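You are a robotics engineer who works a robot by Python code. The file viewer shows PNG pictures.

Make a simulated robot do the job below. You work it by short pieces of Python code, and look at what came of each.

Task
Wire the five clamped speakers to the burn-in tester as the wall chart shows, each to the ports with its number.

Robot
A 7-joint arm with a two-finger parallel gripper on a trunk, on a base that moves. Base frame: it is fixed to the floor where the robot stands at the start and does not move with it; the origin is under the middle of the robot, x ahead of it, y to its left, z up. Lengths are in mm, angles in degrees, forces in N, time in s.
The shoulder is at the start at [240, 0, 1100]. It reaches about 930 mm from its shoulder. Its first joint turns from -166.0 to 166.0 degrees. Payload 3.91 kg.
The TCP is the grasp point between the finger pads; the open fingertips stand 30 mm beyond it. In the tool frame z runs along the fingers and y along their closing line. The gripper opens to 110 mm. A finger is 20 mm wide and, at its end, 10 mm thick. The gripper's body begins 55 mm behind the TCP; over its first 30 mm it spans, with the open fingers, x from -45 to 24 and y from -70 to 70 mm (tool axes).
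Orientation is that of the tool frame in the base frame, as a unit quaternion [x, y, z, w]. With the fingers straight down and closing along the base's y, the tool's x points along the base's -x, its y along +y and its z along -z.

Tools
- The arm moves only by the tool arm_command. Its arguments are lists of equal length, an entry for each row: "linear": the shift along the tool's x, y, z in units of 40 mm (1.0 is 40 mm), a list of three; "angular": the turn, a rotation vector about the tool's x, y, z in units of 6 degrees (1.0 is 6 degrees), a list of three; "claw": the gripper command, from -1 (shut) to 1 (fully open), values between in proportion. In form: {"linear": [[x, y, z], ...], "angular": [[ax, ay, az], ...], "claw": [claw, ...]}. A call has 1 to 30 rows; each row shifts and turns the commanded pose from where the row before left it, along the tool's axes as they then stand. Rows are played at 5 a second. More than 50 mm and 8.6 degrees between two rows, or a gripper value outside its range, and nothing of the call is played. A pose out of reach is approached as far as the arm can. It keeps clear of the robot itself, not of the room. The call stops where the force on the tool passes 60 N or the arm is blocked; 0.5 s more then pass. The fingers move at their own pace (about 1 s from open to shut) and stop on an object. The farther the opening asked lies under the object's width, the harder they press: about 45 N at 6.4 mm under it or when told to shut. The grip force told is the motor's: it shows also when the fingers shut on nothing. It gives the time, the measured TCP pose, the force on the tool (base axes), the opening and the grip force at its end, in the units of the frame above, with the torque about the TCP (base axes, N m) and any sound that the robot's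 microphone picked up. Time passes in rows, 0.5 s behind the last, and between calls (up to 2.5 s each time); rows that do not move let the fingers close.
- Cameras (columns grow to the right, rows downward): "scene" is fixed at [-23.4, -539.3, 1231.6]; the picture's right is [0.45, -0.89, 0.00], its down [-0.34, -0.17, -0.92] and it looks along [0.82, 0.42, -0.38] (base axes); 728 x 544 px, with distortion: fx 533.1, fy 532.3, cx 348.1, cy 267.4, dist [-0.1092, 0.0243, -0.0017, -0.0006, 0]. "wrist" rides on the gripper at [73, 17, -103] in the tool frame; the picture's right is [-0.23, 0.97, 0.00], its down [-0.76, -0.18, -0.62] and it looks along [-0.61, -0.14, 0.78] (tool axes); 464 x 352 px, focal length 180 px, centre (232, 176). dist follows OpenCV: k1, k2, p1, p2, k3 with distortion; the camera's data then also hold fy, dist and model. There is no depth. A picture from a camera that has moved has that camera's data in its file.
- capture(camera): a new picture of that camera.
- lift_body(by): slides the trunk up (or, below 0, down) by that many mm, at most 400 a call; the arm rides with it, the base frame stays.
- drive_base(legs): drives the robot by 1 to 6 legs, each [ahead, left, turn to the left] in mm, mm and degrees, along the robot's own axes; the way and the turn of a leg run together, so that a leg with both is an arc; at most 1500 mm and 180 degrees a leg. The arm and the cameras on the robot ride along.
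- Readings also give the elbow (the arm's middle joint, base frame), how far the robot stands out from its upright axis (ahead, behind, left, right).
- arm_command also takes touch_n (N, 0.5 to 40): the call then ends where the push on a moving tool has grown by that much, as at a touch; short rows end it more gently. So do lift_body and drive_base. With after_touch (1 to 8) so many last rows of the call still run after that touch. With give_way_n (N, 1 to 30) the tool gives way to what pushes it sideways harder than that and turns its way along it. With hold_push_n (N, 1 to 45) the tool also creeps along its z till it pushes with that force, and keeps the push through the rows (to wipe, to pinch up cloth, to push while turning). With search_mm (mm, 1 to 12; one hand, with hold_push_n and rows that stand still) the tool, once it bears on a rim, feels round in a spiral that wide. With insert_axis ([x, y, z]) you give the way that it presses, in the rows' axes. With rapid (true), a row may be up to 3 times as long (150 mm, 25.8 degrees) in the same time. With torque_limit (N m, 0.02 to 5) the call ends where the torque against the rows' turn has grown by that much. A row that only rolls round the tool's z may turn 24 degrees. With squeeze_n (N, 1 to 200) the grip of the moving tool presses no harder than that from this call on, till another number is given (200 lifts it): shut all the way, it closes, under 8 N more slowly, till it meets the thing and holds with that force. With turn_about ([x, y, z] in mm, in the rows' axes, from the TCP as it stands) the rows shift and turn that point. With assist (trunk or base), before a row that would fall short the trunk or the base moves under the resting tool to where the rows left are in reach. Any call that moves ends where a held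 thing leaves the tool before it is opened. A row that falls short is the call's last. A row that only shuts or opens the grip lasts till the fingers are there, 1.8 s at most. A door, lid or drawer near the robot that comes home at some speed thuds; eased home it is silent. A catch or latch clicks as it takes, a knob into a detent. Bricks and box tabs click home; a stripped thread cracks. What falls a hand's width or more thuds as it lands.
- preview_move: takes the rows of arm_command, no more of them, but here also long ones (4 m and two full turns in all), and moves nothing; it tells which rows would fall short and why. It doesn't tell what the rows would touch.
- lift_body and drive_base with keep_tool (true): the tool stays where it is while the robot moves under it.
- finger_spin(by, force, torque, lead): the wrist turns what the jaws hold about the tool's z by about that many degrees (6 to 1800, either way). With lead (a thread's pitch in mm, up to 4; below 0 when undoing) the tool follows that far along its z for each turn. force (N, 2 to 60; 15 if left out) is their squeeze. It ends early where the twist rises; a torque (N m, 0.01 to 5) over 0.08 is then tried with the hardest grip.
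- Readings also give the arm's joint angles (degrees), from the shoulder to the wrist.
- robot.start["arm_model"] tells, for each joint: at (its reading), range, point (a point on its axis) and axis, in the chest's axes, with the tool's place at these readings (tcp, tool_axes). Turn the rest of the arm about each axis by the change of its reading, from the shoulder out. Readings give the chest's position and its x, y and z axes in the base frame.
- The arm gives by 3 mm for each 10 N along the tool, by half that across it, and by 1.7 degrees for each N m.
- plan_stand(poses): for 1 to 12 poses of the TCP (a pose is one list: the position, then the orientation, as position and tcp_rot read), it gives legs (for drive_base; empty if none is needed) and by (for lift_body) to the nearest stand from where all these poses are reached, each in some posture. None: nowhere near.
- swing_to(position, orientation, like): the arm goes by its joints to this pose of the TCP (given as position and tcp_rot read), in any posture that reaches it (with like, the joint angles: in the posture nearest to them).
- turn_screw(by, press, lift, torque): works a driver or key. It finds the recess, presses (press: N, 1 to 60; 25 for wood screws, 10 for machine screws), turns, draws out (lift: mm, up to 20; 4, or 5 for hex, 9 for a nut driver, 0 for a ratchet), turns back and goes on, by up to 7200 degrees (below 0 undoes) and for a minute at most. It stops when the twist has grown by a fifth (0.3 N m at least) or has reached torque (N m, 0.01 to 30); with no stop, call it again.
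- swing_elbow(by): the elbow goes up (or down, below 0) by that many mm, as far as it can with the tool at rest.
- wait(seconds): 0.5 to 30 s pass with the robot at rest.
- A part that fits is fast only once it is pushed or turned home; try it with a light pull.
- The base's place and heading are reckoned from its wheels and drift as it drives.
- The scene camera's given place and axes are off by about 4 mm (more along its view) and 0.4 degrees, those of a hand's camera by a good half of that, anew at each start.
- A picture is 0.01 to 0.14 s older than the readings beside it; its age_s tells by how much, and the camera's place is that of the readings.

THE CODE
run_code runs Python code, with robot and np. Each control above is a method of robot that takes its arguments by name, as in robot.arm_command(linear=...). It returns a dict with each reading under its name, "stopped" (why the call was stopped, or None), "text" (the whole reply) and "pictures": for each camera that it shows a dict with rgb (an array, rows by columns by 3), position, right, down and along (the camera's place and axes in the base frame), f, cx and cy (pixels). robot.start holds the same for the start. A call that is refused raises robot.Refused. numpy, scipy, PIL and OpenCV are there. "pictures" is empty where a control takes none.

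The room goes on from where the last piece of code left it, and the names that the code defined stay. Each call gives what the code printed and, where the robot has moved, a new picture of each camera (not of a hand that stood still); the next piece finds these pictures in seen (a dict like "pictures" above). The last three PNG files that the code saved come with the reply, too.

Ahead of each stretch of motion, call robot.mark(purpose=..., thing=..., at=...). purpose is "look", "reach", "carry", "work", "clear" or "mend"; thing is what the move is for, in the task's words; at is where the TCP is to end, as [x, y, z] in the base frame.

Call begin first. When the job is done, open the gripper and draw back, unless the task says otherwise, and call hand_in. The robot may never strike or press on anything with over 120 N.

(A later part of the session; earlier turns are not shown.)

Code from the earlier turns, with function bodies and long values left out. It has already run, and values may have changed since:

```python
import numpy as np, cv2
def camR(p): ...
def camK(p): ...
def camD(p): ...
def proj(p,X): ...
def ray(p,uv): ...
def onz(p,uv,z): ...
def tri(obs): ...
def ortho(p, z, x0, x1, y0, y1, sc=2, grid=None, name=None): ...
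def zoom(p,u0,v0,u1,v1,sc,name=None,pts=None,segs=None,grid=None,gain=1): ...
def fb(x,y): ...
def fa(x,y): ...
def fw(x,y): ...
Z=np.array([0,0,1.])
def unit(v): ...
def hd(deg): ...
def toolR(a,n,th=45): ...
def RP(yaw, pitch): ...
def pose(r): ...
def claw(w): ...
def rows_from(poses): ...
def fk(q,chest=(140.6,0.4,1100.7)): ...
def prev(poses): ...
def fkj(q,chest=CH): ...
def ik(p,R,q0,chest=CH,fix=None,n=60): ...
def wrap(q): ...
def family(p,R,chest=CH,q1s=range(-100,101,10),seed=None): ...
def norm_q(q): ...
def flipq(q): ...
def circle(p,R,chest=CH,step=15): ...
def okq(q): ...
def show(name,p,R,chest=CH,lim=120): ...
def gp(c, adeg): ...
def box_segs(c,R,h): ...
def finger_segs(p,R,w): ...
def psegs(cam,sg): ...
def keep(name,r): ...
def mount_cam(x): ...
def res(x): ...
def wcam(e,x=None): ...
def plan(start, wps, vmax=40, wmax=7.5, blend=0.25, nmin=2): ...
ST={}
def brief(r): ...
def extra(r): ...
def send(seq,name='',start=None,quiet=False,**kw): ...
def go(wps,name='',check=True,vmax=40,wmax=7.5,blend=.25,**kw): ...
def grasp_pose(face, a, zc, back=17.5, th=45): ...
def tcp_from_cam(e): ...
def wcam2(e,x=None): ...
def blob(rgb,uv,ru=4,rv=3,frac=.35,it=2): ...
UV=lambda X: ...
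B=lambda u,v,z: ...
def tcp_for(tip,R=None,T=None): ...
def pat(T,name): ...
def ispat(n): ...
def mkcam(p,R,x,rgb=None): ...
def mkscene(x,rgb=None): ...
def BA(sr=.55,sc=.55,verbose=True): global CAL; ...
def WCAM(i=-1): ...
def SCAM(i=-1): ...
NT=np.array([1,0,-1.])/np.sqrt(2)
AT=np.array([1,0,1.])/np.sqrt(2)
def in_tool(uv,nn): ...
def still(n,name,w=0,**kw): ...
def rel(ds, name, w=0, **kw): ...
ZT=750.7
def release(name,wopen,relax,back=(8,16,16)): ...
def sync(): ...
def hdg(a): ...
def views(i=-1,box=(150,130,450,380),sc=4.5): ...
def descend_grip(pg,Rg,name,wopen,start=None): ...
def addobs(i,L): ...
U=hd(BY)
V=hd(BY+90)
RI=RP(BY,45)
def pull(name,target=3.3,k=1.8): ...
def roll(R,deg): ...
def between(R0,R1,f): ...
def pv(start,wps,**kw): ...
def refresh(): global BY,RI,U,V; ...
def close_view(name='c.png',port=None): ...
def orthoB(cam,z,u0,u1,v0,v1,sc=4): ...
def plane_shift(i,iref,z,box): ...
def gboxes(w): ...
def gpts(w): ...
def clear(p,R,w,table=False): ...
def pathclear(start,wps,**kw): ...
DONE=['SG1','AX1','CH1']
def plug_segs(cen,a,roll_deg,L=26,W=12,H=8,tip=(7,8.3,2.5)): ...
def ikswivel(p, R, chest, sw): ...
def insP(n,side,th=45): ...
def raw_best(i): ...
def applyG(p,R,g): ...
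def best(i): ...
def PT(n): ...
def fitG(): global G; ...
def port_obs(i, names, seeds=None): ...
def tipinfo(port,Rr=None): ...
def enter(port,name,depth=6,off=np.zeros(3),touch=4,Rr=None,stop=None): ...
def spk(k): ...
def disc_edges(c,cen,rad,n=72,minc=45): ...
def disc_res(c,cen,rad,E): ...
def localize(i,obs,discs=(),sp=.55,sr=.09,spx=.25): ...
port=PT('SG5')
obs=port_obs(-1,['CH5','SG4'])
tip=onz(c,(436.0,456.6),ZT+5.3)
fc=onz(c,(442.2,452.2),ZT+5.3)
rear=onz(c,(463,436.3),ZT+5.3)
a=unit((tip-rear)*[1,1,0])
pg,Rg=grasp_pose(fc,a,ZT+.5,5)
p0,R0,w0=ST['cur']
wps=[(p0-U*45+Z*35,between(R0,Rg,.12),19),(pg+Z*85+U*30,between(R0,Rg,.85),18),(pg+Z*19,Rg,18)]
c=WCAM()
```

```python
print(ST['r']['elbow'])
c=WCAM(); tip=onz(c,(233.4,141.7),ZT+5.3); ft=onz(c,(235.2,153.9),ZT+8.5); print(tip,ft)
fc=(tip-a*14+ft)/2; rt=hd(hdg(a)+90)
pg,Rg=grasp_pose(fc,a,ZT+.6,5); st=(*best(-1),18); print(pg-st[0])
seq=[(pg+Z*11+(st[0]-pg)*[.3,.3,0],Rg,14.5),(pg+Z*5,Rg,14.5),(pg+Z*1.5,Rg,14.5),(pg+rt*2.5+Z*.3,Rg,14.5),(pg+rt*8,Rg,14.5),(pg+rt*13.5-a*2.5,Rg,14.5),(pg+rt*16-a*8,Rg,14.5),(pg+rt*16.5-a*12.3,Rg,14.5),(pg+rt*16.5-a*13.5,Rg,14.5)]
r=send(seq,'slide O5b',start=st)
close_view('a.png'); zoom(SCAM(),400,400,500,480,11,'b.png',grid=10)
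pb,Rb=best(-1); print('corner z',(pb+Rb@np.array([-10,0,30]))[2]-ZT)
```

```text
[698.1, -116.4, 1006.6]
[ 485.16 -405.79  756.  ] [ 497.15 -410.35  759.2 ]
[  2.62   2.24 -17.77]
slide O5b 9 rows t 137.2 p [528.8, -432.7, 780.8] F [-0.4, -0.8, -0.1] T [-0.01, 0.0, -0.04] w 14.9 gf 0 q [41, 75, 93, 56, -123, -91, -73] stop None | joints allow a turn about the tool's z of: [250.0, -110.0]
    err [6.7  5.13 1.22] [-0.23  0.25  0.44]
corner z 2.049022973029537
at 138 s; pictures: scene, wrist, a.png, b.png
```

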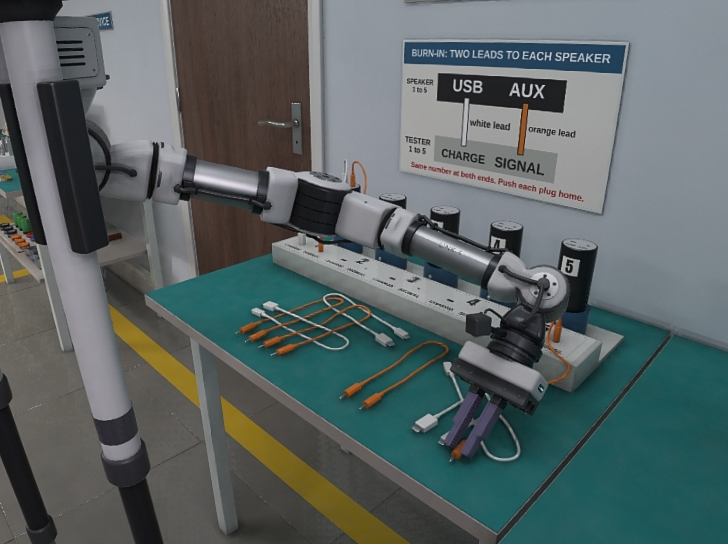

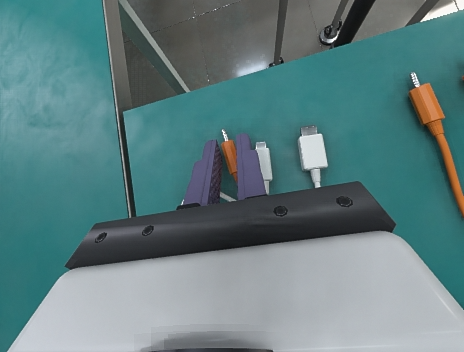

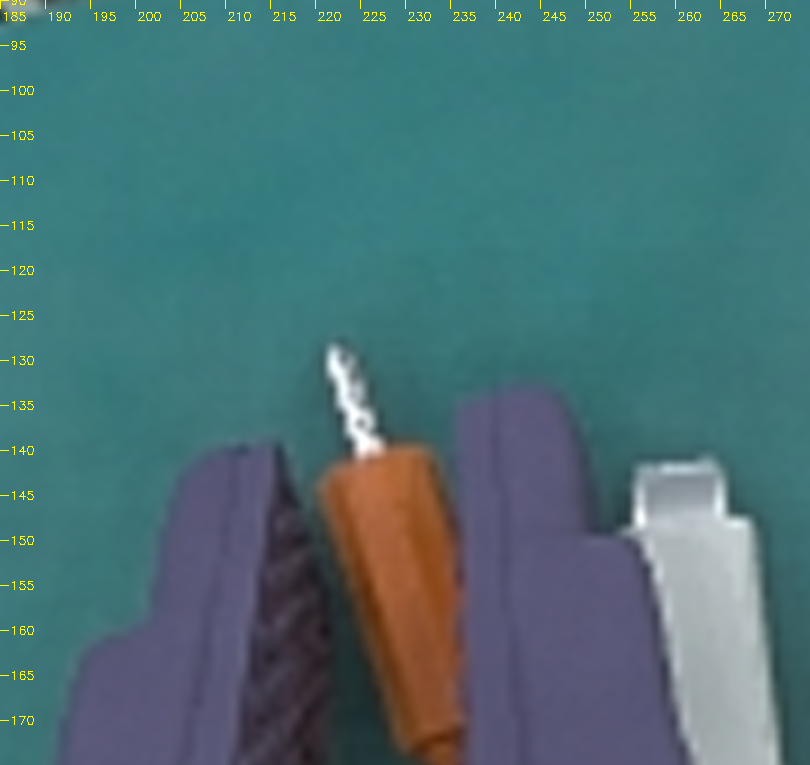

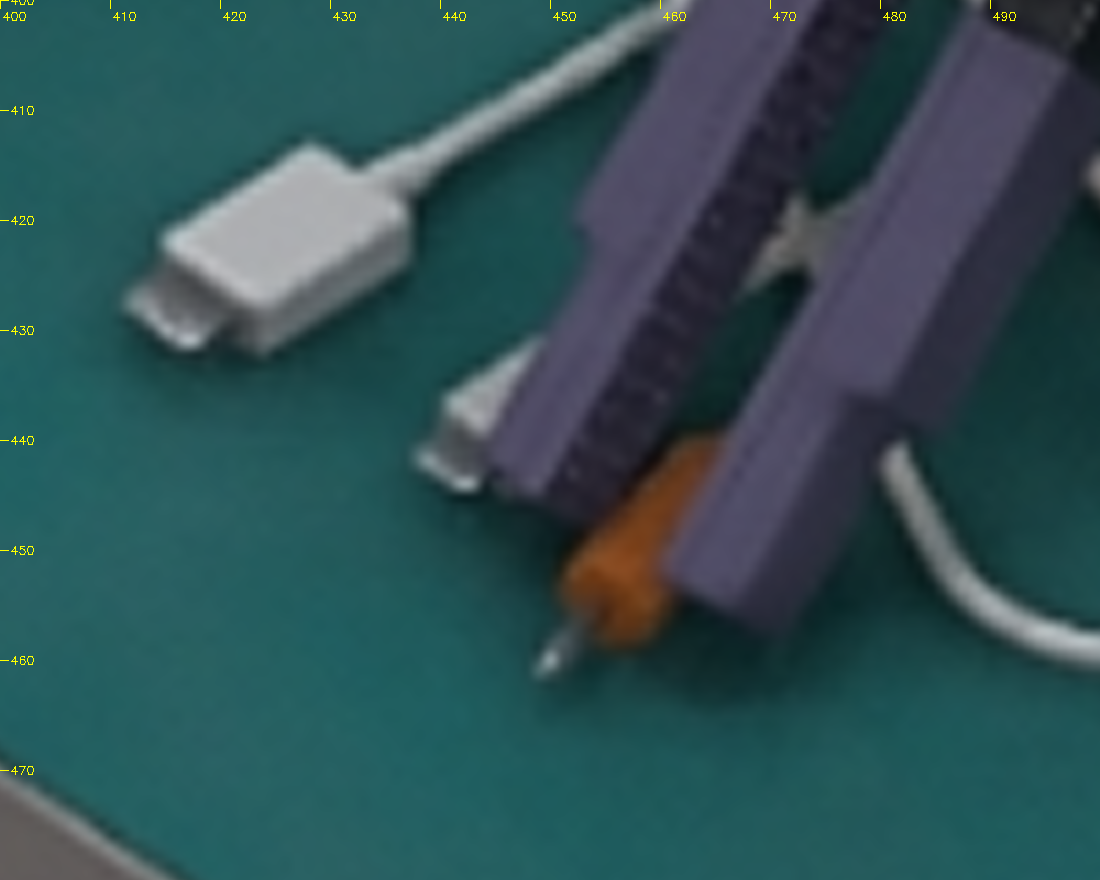

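```python
c=WCAM(); tip=onz(c,(222.3,128.0),ZT+5.3); ft=onz(c,(226.5,140.7),ZT+8.5); rear=onz(c,(235,171.8),ZT+8.5)
print(tip,ft,rear,hdg(tip-rear),hdg(ft-rear))
s=SCAM(); print(onz(s,(449.4,461),ZT+5.3),onz(s,(455.6,454.7),ZT+5.3))
pb,Rb=best(-1)
cR=onz(c,(254.3,149),ZT+8); cL=onz(c,(268.3,147.5),ZT+8); print(cR,cL)
a2=hd(hdg(tip-rear)); fc=(tip-a2*14+ft)/2
pg,Rg=grasp_pose(fc,a2,ZT+.5,18.5); print(pg-pb)
cn=pg+Rg@np.array([-10,0,30]); lf=-hd(hdg(a2)+90)
for s_ in (0,8,16,26): 
    P=cR-hd(158)*s_; print(s_,(P-cn)@lf,(P-cn)@-a2)
```

```text
[ 485.97 -423.25  756.  ] [ 499.1  -425.83  759.2 ] [ 525.93 -433.16  759.2 ] 166.0820939315487 164.7281843863304
[ 486.12 -423.99  756.  ] [ 500.41 -427.77  756.  ]
[ 517.91 -409.74  758.7 ] [ 523.   -399.52  758.7 ]
[ 6.34  0.69 -1.5 ]
0 20.474193401426934 -4.43682647761059
8 19.34945881729703 3.4837146727946435
16 18.2247242331671 11.404255823199767
26 16.818806003004745 21.304932261206332
at 138 s; pictures: none, as the robot has not moved
```

```python
pg,Rg=grasp_pose(fc,hd(165),ZT+.5,18.3); st=(pb,Rb,14.5)
seq=[(pb+(pg-pb)*f,between(Rb,Rg,min(1,f*1.3)),14.5) for f in(.45,.85,1)]+[(pg,Rg,0),(pg,Rg,0)]
r=send(seq,'grip O5b',start=st); pb,Rb=best(-1); print('corner z',(pb+Rb@np.array([-10,0,30]))[2]-ZT)
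close_view('a.png'); zoom(SCAM(),430,420,490,480,14,'b.png',grid=5)
```

```text
grip O5b 5 rows t 139.3 p [535.1, -433.7, 779.4] F [-0.4, -0.2, -0.6] T [0.01, 0.04, -0.01] w 10.2 gf 45 q [38, 74, 93, 59, -122, -87, -78] stop None | mean force: [-0.22, -0.23, -0.12] | joints allow a turn about the tool's z of: [250.0, -100.0]
    err [ 4.43  0.92 -0.08] [ 0.07 -0.16 -0.1 ]
corner z 0.25848275737473614
at 139 s; pictures: scene, wrist, a.png, b.png
```

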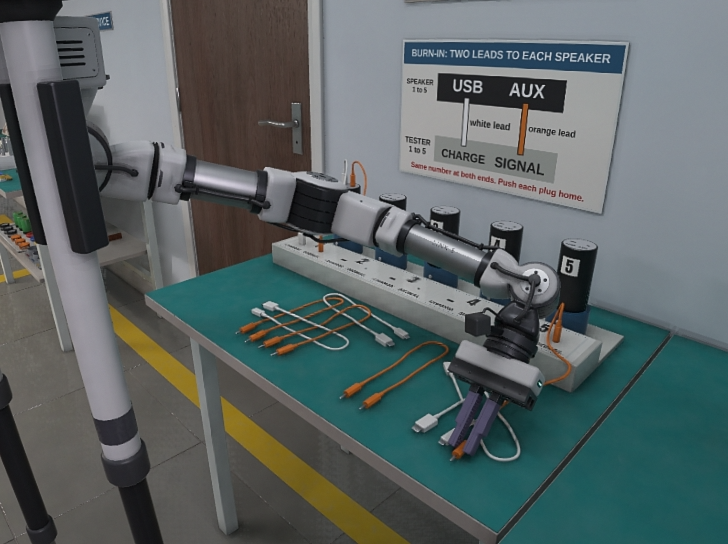

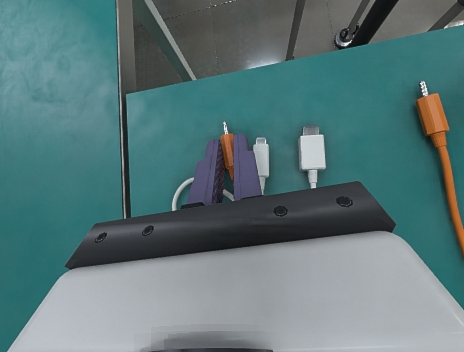

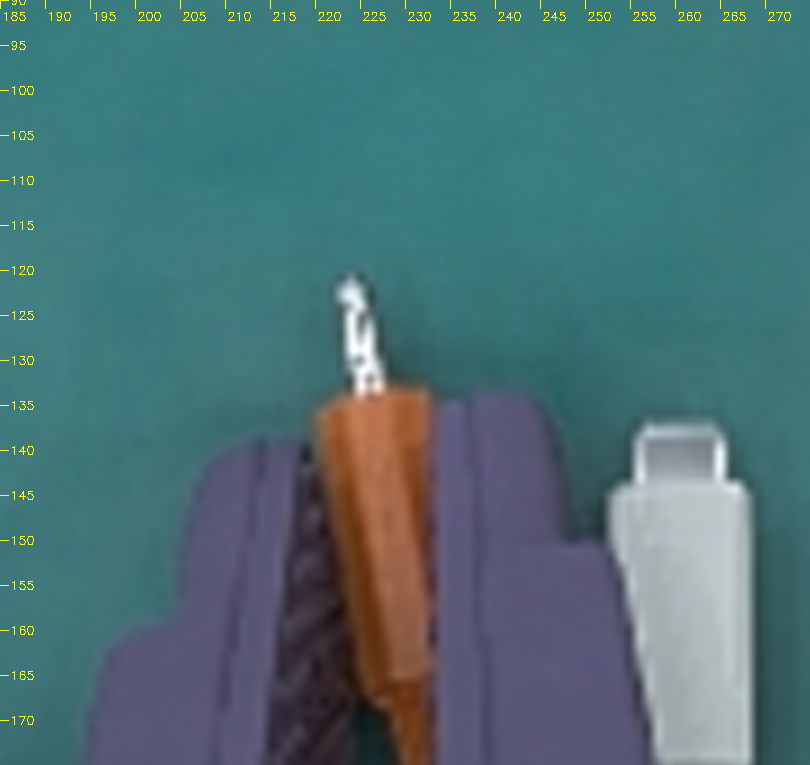

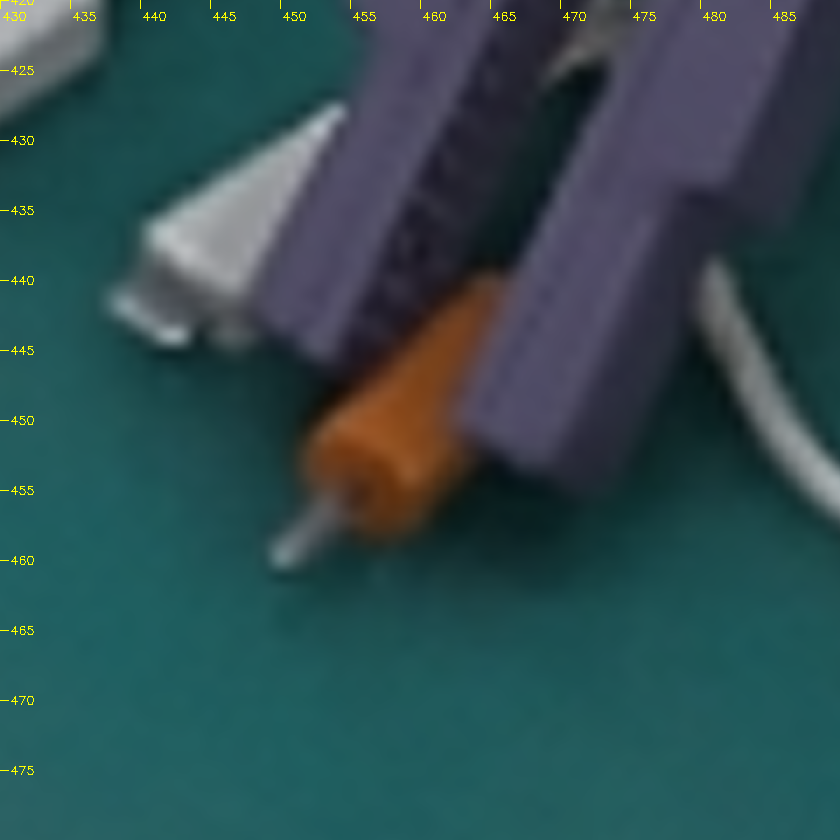

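```python
pb,Rb=best(-1); X,res=tri([(WCAM(),(223.8,120.4)),(SCAM(),(449.7,460.1))]); T2=Rb.T@(X-pb); print(X,res,T2,T2@NT)
TIP=in_tool((223.8,120.4),-23.6); print(TIP)
sync(); p0,R0,w0=ST['cur']; port=PT('AX5'); pe=tcp_for(port+Z*15)
wps=[(p0+Z*60+U*8-V*5,between(R0,RI,.06),0),(B(800,-265,965),between(R0,RI,.55),0),(pe+Z*28-U*30-V*28,between(R0,RI,.97),0),(pe,RI,0)]
print(UV(p0),UV(pe),pv(ST['cur'],wps),pathclear(ST['cur'],wps))
```

```text
[ 486.61 -423.86  757.11] [array([-0.2,  0.2]), array([-0.2, -0.1])] [16.36 -0.47 47.57] -22.0637375892266
[15.86 -0.43 49.23]
[ 641.87 -242.49  779.27] [ 993.55 -215.45  985.82] (16, 'every row is in reach') (16, 15, (32.5, 'spk5', np.str_('tipL')))
at 139 s; pictures: scene, wrist
```

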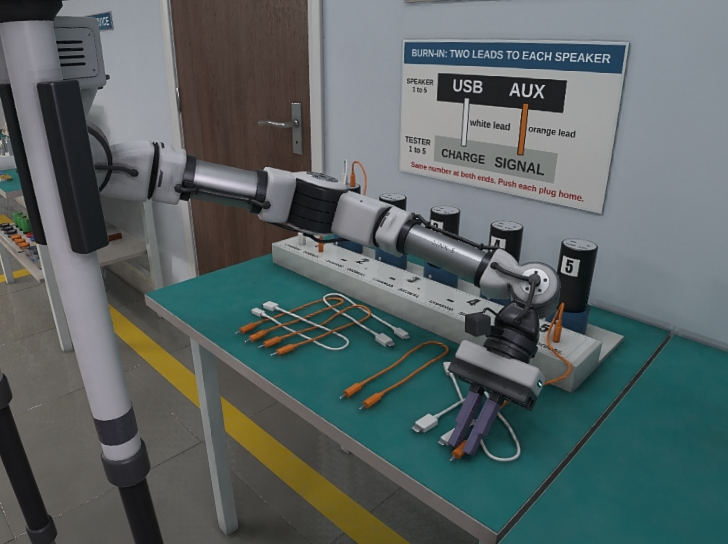

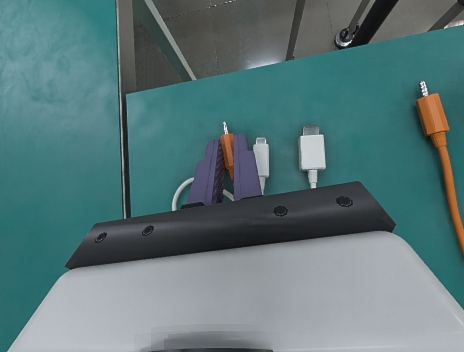

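```python
TIP=in_tool((223.8,120.4),-23.2); pe=tcp_for(port+Z*13)
wps=[(p0+Z*60+U*8-V*5,between(R0,RI,.06),0),(B(800,-255,965),between(R0,RI,.55),0),(pe+Z*28-U*30-V*22,between(R0,RI,.97),0),(pe,RI,0)]
robot.mark(purpose='carry',thing='orange lead plug to AUX of speaker 5',at=tcp_for(port-Z*14).round(1).tolist())
r=go(wps,'to AX5'); tipinfo(port)
c=WCAM(); pb,Rb=best(-1); zoom(c,175,70,295,160,9,'a.png',grid=5,pts=proj(c,np.array([PT('AX5'),PT('UC5'),pb+Rb@TIP])))
s=SCAM(); zoom(s,550,205,610,265,15,'b.png',grid=5,pts=proj(s,np.array([pb+Rb@TIP,pb+Rb@TIP+Z*14,port,PT('UC5')])))
```

```text
to AX5 16 rows t 143.0 p [874.0, -520.3, 981.8] F [-0.4, 0.4, -0.7] T [-0.01, 0.0, 0.01] w 10.2 gf 45 q [38, 106, 115, 57, -72, -68, -84] stop None | joints allow a turn about the tool's z of: [250.0, -90.0]
    err [ 1.59  2.45 -1.84] [0.23 0.45 0.58]
   tip-port [-2.39 -2.18 11.09] rot [0.17 0.48 0.28]
at 143 s; pictures: scene, wrist, a.png, b.png
```

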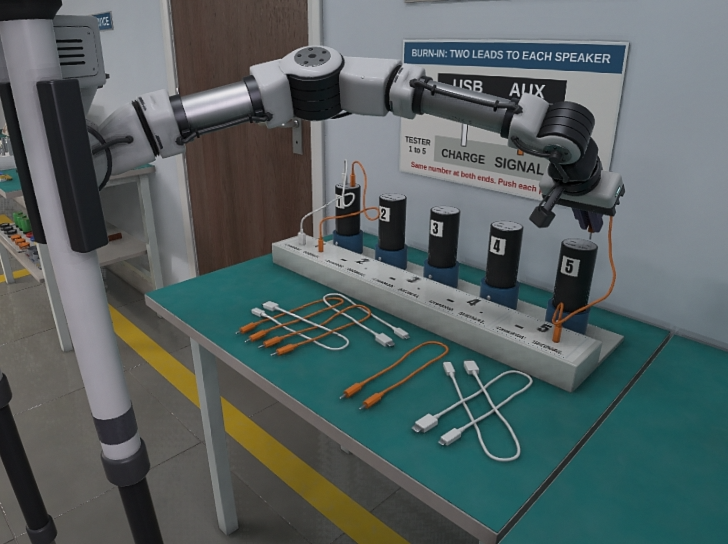

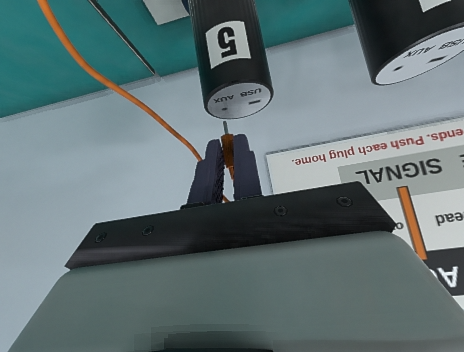

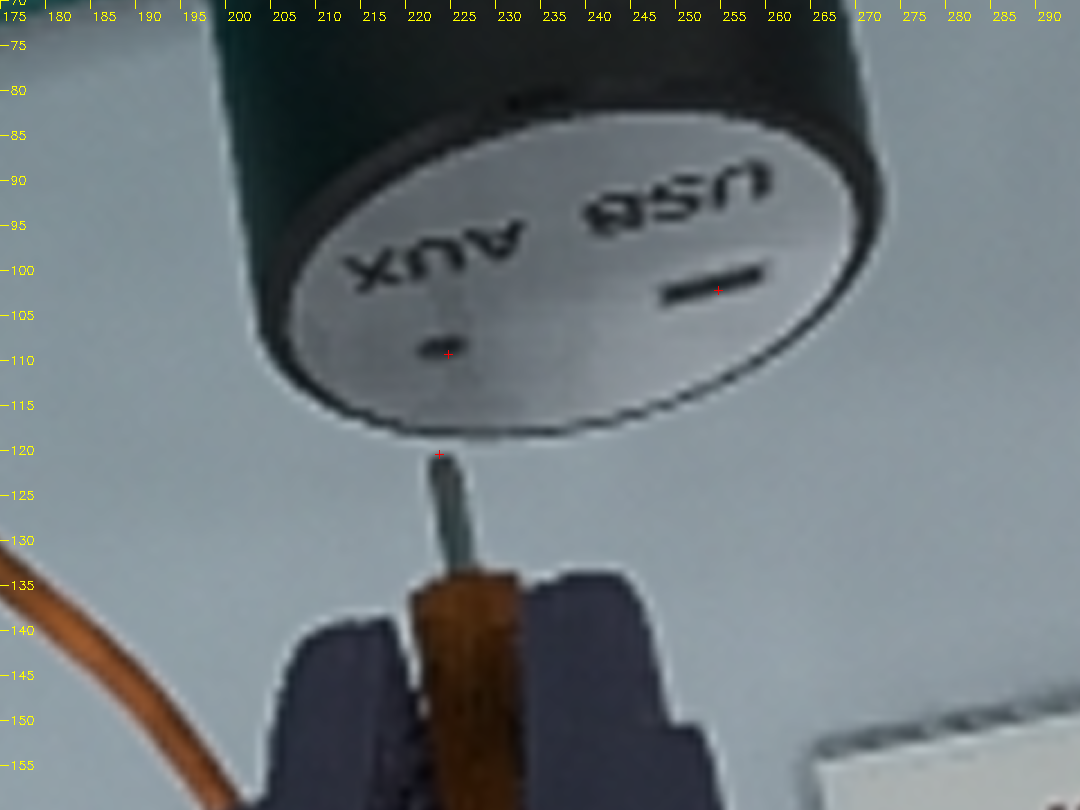

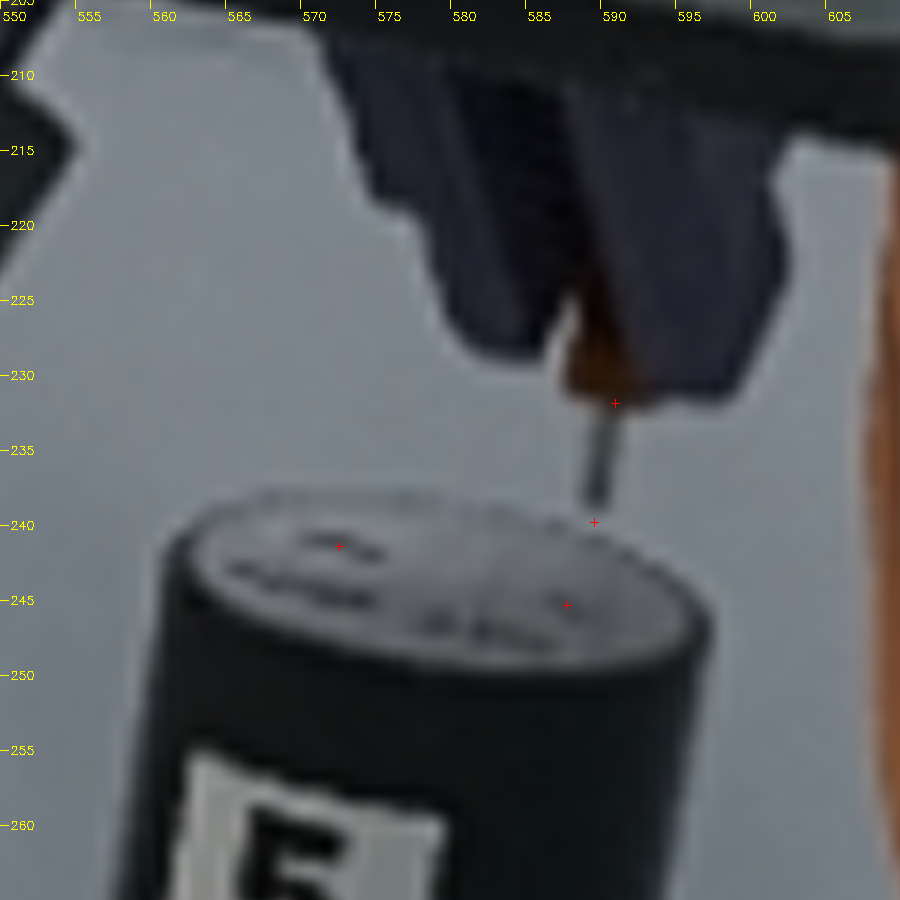

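```python
obs=port_obs(-1,['AX5','UC5'],[(224,108.5),(254.2,101.6)]); print(obs)
localize(-1,obs,discs=(5,4)); TIP=in_tool((224.1,120.5),-23.2); tipinfo(port)
def scheck(port,Rr=None,half=14,name='b.png'):
    pb,Rb=best(-1); s=SCAM(); t=pb+Rb@TIP; q=proj(s,t); zoom(s,q[0]-half,q[1]-half,q[0]+half,q[1]+half,900/(2*half),name,grid=2,pts=proj(s,np.array([t,t+Z*5,port])))
    print('   scene tip',q,'port',proj(s,port),'per U,V,Z',[(proj(s,t+d)-q).round(2).tolist() for d in (U,V,Z)])
scheck(port)
g=SCAM()['rgb'].astype(float).mean(2)
for v in range(232,242): print(v,g[v,586:595].round().astype(int))
```

```text
[('AX5', array([224.15, 108.53])), ('UC5', array([253.96, 101.67]))]
   loc [0.72 0.56 0.57] [-0.04  0.01  0.04] AX5(-0.2,-0.1) UC5(0.1,-0.3) {5: 39, 4: 29} cost 5.7
   tip-port [-1.67 -1.39 11.81] rot [0.13 0.49 0.33]
   scene tip [589.36 239.16] port [587.78 245.31] per U,V,Z [[0.23, -0.14], [-0.57, -0.15], [0.1, -0.56]]
232 [130 134 120 101  67  40  54  57  85]
233 [128 132 131 121  80  72 120 124 131]
234 [128 129 130 110  70  85 131 132 130]
235 [129 130 130 110  68  89 128 130 127]
236 [129 129 130 100  60 104 131 129 129]
237 [129 127 129  92  55 108 131 129 130]
238 [129 128 127  83  56 115 131 130 129]
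239 [128 130 131 107  94 122 130 129 128]
240 [109  97 113 126 130 132 130 130 128]
241 [107 106 107  97  91 114 129 131 129]
at 143 s; pictures: b.png
```

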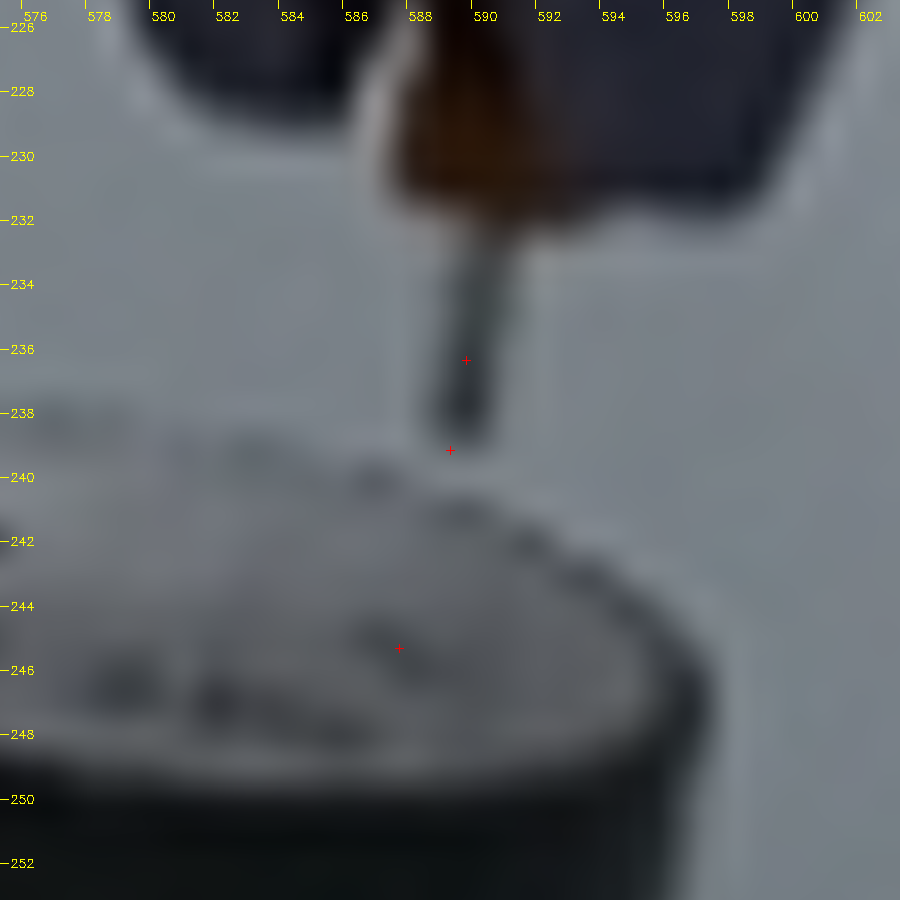

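```python
TIP=in_tool((224.1,120.5),-23.7)
robot.mark(purpose='work',thing='orange lead plug into AUX of speaker 5',at=tcp_for(port-Z*14).round(1).tolist())
d=enter(port,'enter AX5',9)
if d[2]<-2.2:
    r=still(7,'push AX5',hold_push_n=18,insert_axis=AT.tolist()); d=tipinfo(port)
close_view('a.png',port)
```

```text
enter AX5 12 rows t 145.4 p [875.7, -517.9, 968.9] F [0.1, 0.5, -0.7] T [-0.01, 0.05, 0.01] w 10.2 gf 45 q [38, 105, 115, 58, -70, -68, -85] stop stopped in row 10: the force on the tool changed by as much as was asked; the commanded pose now lies on the row's line, as far along as the tool got | joints allow a turn about the tool's z of: [260.0, -90.0] | stopped in row 10: the force on the tool changed by as much as was asked; the commanded pose now lies on the row's line, as far along as the tool got
    err [3.82 4.86 6.89] [-0.06 -0.43  0.01]
   tip-port [-0.64  0.28 -1.56] rot [-0.13 -0.33 -0.31]
at 145 s; pictures: scene, wrist, a.png
```

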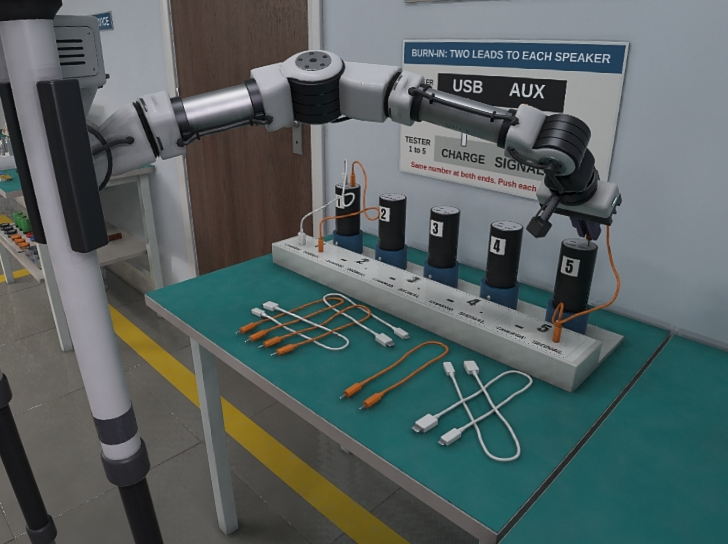

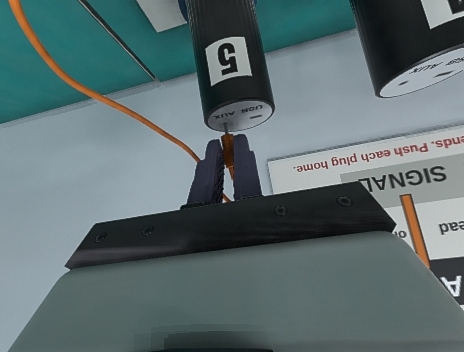

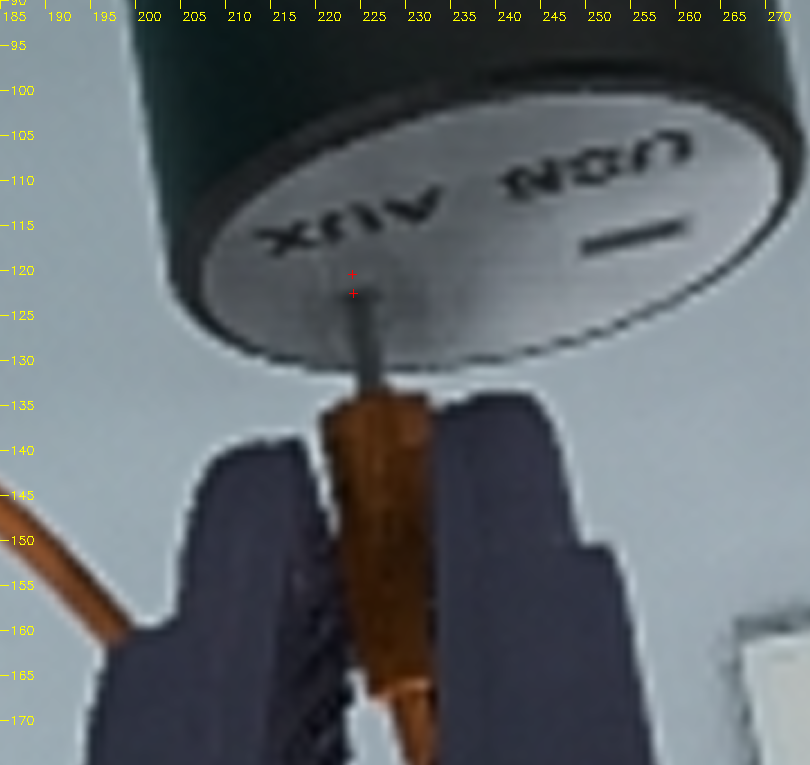

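```python
r=still(8,'push AX5',hold_push_n=18,insert_axis=AT.tolist()); d=tipinfo(port)
if 'snap' in r['text'] and d[2]<-12:
    r=pull('pull AX5',target=4,k=1.7); tipinfo(port)
close_view('a.png',port)
```

```text
push AX5 t 147.2 p [874.7, -518.6, 957.4] F [-2.3, 3.2, 16.3] T [0.03, -0.22, 0.0] w 10.2 gf 45 q [38, 103, 116, 58, -68, -67, -87] stop None | mean force: [-3.01, 2.19, 8.63] | joints allow a turn about the tool's z of: [260.0, -90.0] | heard: snap
   tip-port [ -0.58  -0.33 -13.25] rot [-0.43 -1.09 -0.29]
pull AX5 t 148.3 p [875.2, -518.7, 957.8] F [-2.7, -0.9, -2.1] T [-0.04, 0.03, -0.02] w 10.2 gf 45 q [38, 103, 115, 58, -68, -67, -86] stop None | mean force: [-2.1, -0.91, -1.43] | joints allow a turn about the tool's z of: [260.0, -90.0]
   tip-port [ -0.52  -0.35 -13.71] rot [-0.16 -0.24 -0.37]
at 148 s; pictures: scene, wrist, a.png
```

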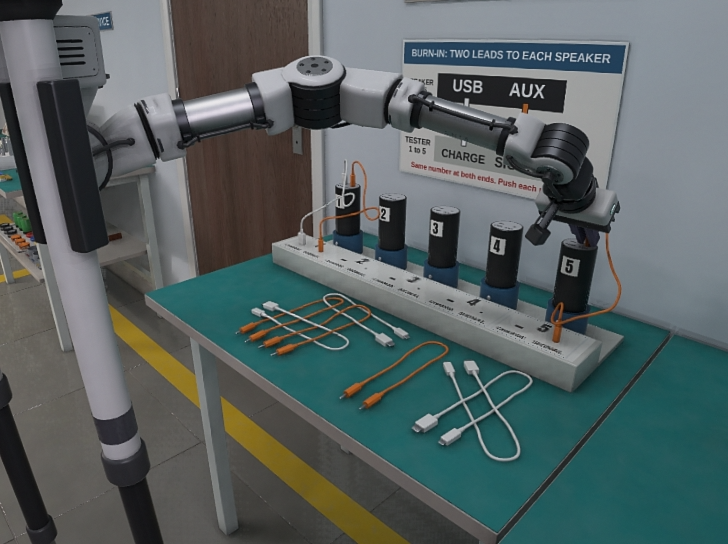

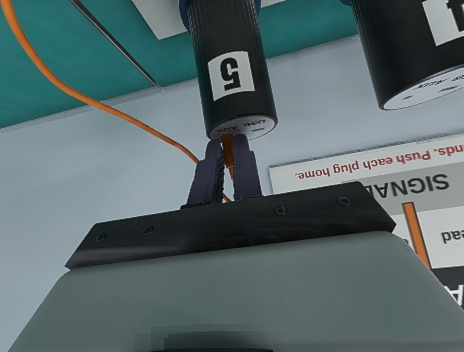

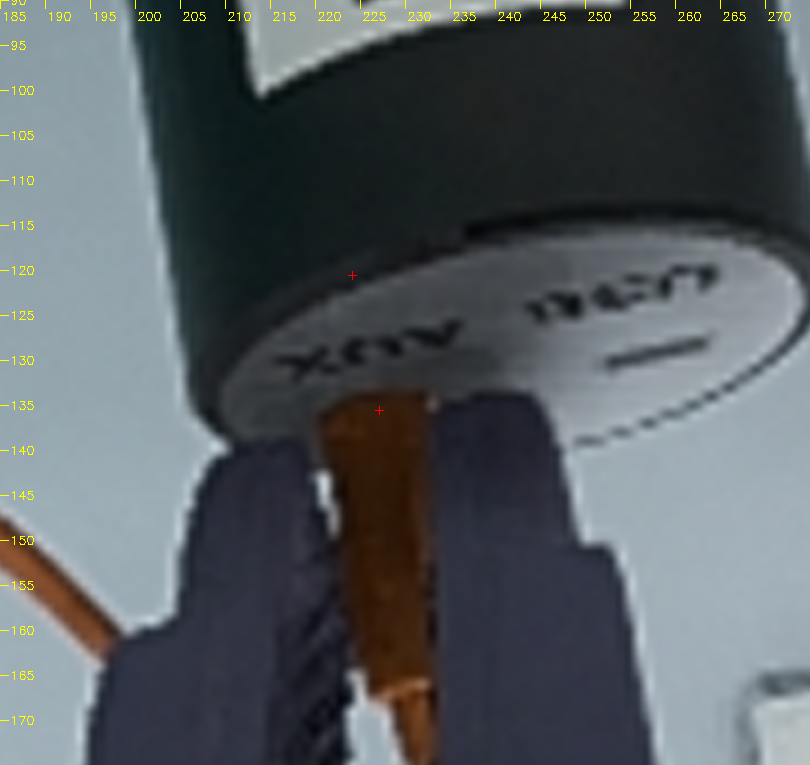

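```python
r=release('orange lead plug in AUX of speaker 5',19,0.9,back=(8,18,22)); DONE.append('AX5')
def rect(c,pxs,z):
    # top-face corners: front-left, front-right, rear-right, rear-left
    P=np.array([onz(c,q,z) for q in pxs]); f=(P[0]+P[1])/2; b=(P[2]+P[3])/2; a=unit(f-b)
    print('   rect face',f,'hdg %.1f len %.1f wid %.1f %.1f'%(hdg(a),np.linalg.norm(f-b),np.linalg.norm(P[0]-P[1]),np.linalg.norm(P[2]-P[3])))
    return (f+b)/2+a*13,a
fc,a=rect(SCAM(),[(414.4,422),(423.5,428.2),(437.5,418.8),(428.2,412.8)],ZT+8.5)
pg,Rg=grasp_pose(fc,a,ZT+.1,17.5)
sync(); p0,R0,w0=ST['cur']
wps=[(p0-U*110+V*15,between(R0,Rg,.25),22),(pg+Z*95+U*35,between(R0,Rg,.88),27),(pg+Z*21,Rg,27)]
print(pathclear(ST['cur'],wps))
robot.mark(purpose='reach',thing='white lead for speaker 5, big USB plug',at=pg.round(1).tolist())
r=go(wps,'to W5a')
c=WCAM(); zoom(c,185,105,275,195,10,'a.png',grid=5,pts=proj(c,np.array([fc,fc-a*26])))
```

```text
release t 150.2 p [842.4, -506.1, 990.0] F [-0.9, 1.1, -0.1] T [0.0, 0.03, -0.03] w 19.6 gf 0 q [35, 108, 114, 67, -70, -71, -90] stop None | joints allow a turn about the tool's z of: [260.0, -130.0]
   rect face [ 531.35 -367.03  759.2 ] hdg 158.6 len 29.1 wid 17.0 17.3
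(15, 0, (43.1, 'AX5', np.str_('tipL')))
to W5a 15 rows t 154.2 p [569.5, -379.0, 799.2] F [0.4, -0.9, -0.7] T [-0.03, -0.01, 0.0] w 26.7 gf 0 q [29, 78, 96, 70, -124, -90, -76] stop None | joints allow a turn about the tool's z of: [250.0, -110.0]
    err [ 7.25  0.16 -0.88] [ 0.26 -0.32  0.22]
at 154 s; pictures: scene, wrist, a.png
```

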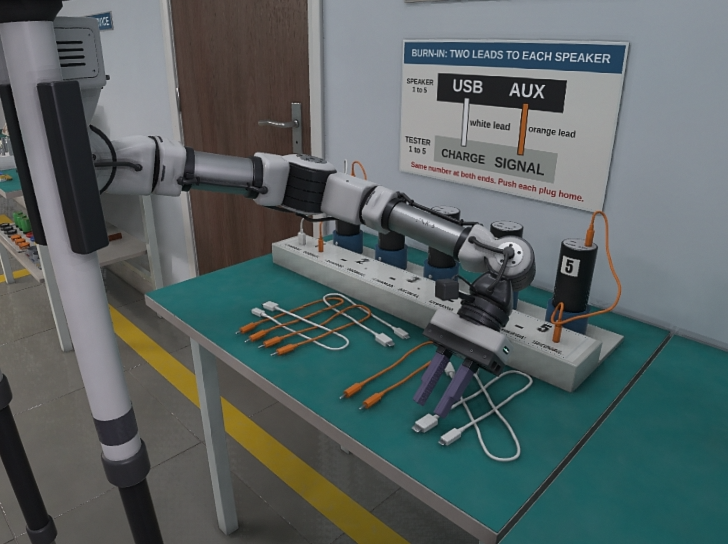

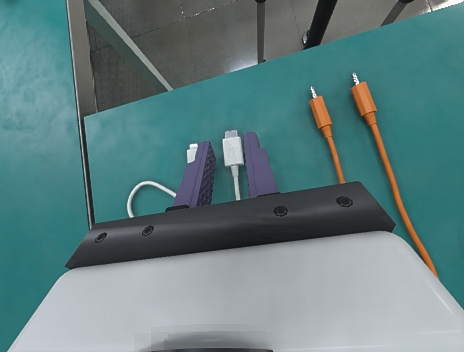

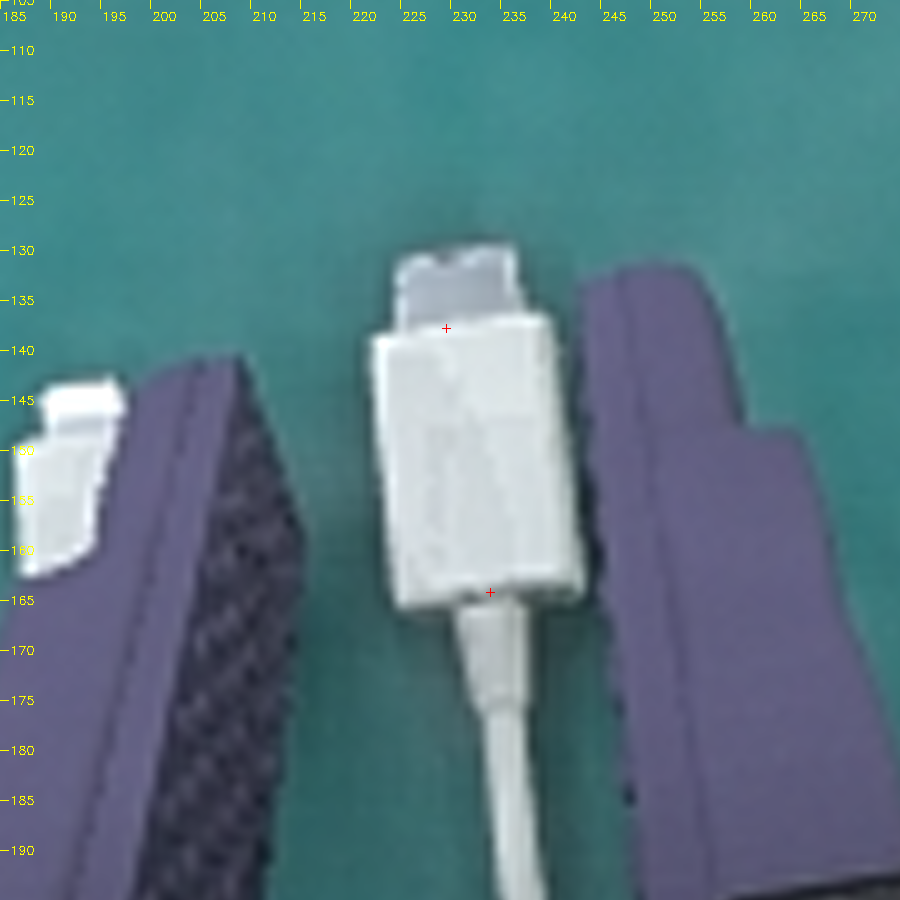

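```python
c=WCAM(); fc,a=rect(c,[(222.1,138.5),(240.1,136.2),(243.2,163.3),(224.4,165.6)],ZT+8.5)
pg,Rg=grasp_pose(fc,a,ZT+.1,17.5); print(pg-best(-1)[0])
assert np.linalg.norm((pg-best(-1)[0])[:2])<6
r=descend_grip(pg,Rg,'grip W5a',27)
close_view('a.png')
```

```text
rect face [ 533.21 -366.23  759.2 ] hdg 154.8 len 26.4 wid 17.5 17.9
[ -3.35   0.96 -20.5 ]
grip W5a 6 rows t 156.3 p [564.9, -377.0, 777.7] F [-0.1, -0.4, -0.6] T [-0.02, 0.0, -0.02] w 16.7 gf 45 q [31, 76, 97, 67, -122, -92, -71] stop None | mean force: [0.19, 0.33, 0.49] | joints allow a turn about the tool's z of: [240.0, -120.0]
    err [ 2.89  2.78 -1.38] [0.06 0.18 0.18]
corner z -0.2961656727184163
at 156 s; pictures: scene, wrist, a.png
```

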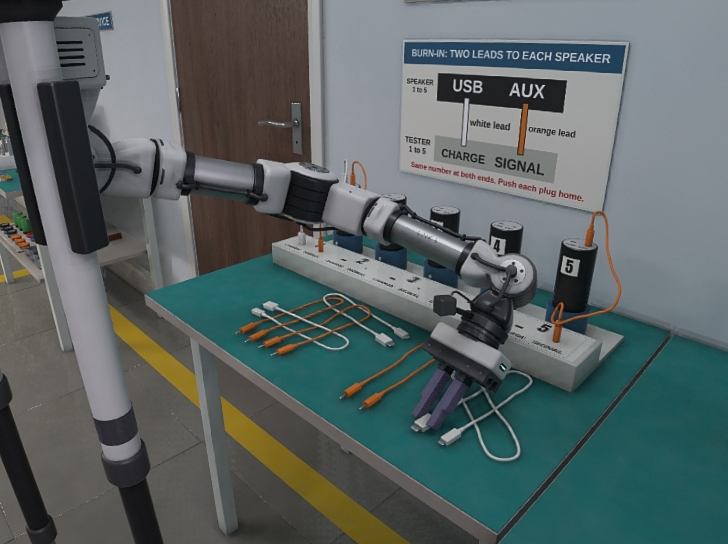

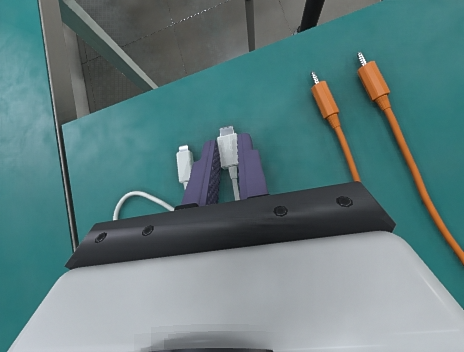

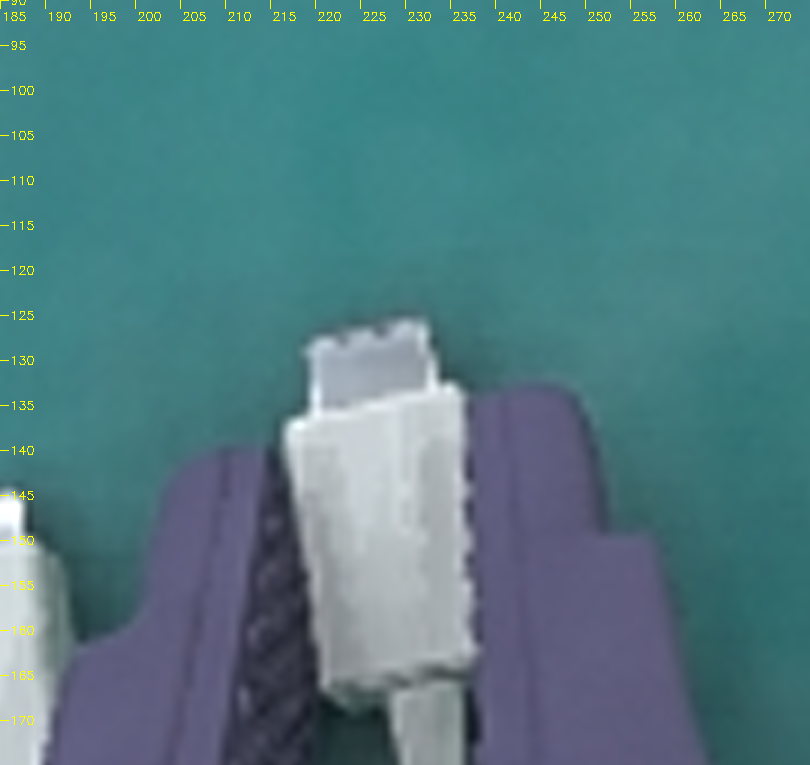

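```python
Pq=[in_tool(q,-20.0) for q in [(216.6,136.9),(236,132.5),(237.4,163.6),(220.8,166.8)]]; print(np.array(Pq).round(1).tolist())
TIP=in_tool((225.65,126.55),-22.1)-2.25*NT; print(TIP)
sync(); p0,R0,w0=ST['cur']; port=PT('CH5'); pe=tcp_for(port+Z*12)
wps=[(p0+Z*55+U*10,between(R0,RI,.08),0),((p0+pe)/2+Z*80+V*8,between(R0,RI,.55),0),(pe+Z*28-U*12+V*4,between(R0,RI,.97),0),(pe,RI,0)]
print(pathclear(ST['cur'],wps))
robot.mark(purpose='carry',thing='big USB plug to CHARGE 5',at=tcp_for(port-Z*9).round(1).tolist())
r=go(wps,'to CH5'); tipinfo(port)
c=WCAM(); pb,Rb=best(-1); zoom(c,130,60,400,180,4,'a.png',grid=10,pts=proj(c,np.array([PT(n) for n in('CH5','SG4','CH4')]+[pb+Rb@TIP])))
zoom(SCAM(),380,230,640,500,4,'b.png',grid=20)
```

```text
[[8.1, -8.4, 36.4], [8.2, 8.6, 36.5], [-10.3, 5.3, 18.0], [-10.3, -8.8, 18.0]]
[10.75  0.48 45.19]
(16, 15, (23.2, 'tester', np.str_('tipL')))
to CH5 16 rows t 160.0 p [775.9, -436.3, 851.8] F [-0.5, -0.1, -0.9] T [-0.01, -0.03, 0.01] w 16.7 gf 45 q [31, 103, 120, 90, -57, -73, -115] stop None | joints allow a turn about the tool's z of: [290.0, -120.0]
    err [5.17 3.6  0.55] [-0.2  -0.25  0.44]
   tip-port [ 1.41  0.49 12.58] rot [-0.28 -0.23  0.18]
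at 160 s; pictures: scene, wrist, a.png, b.png
```

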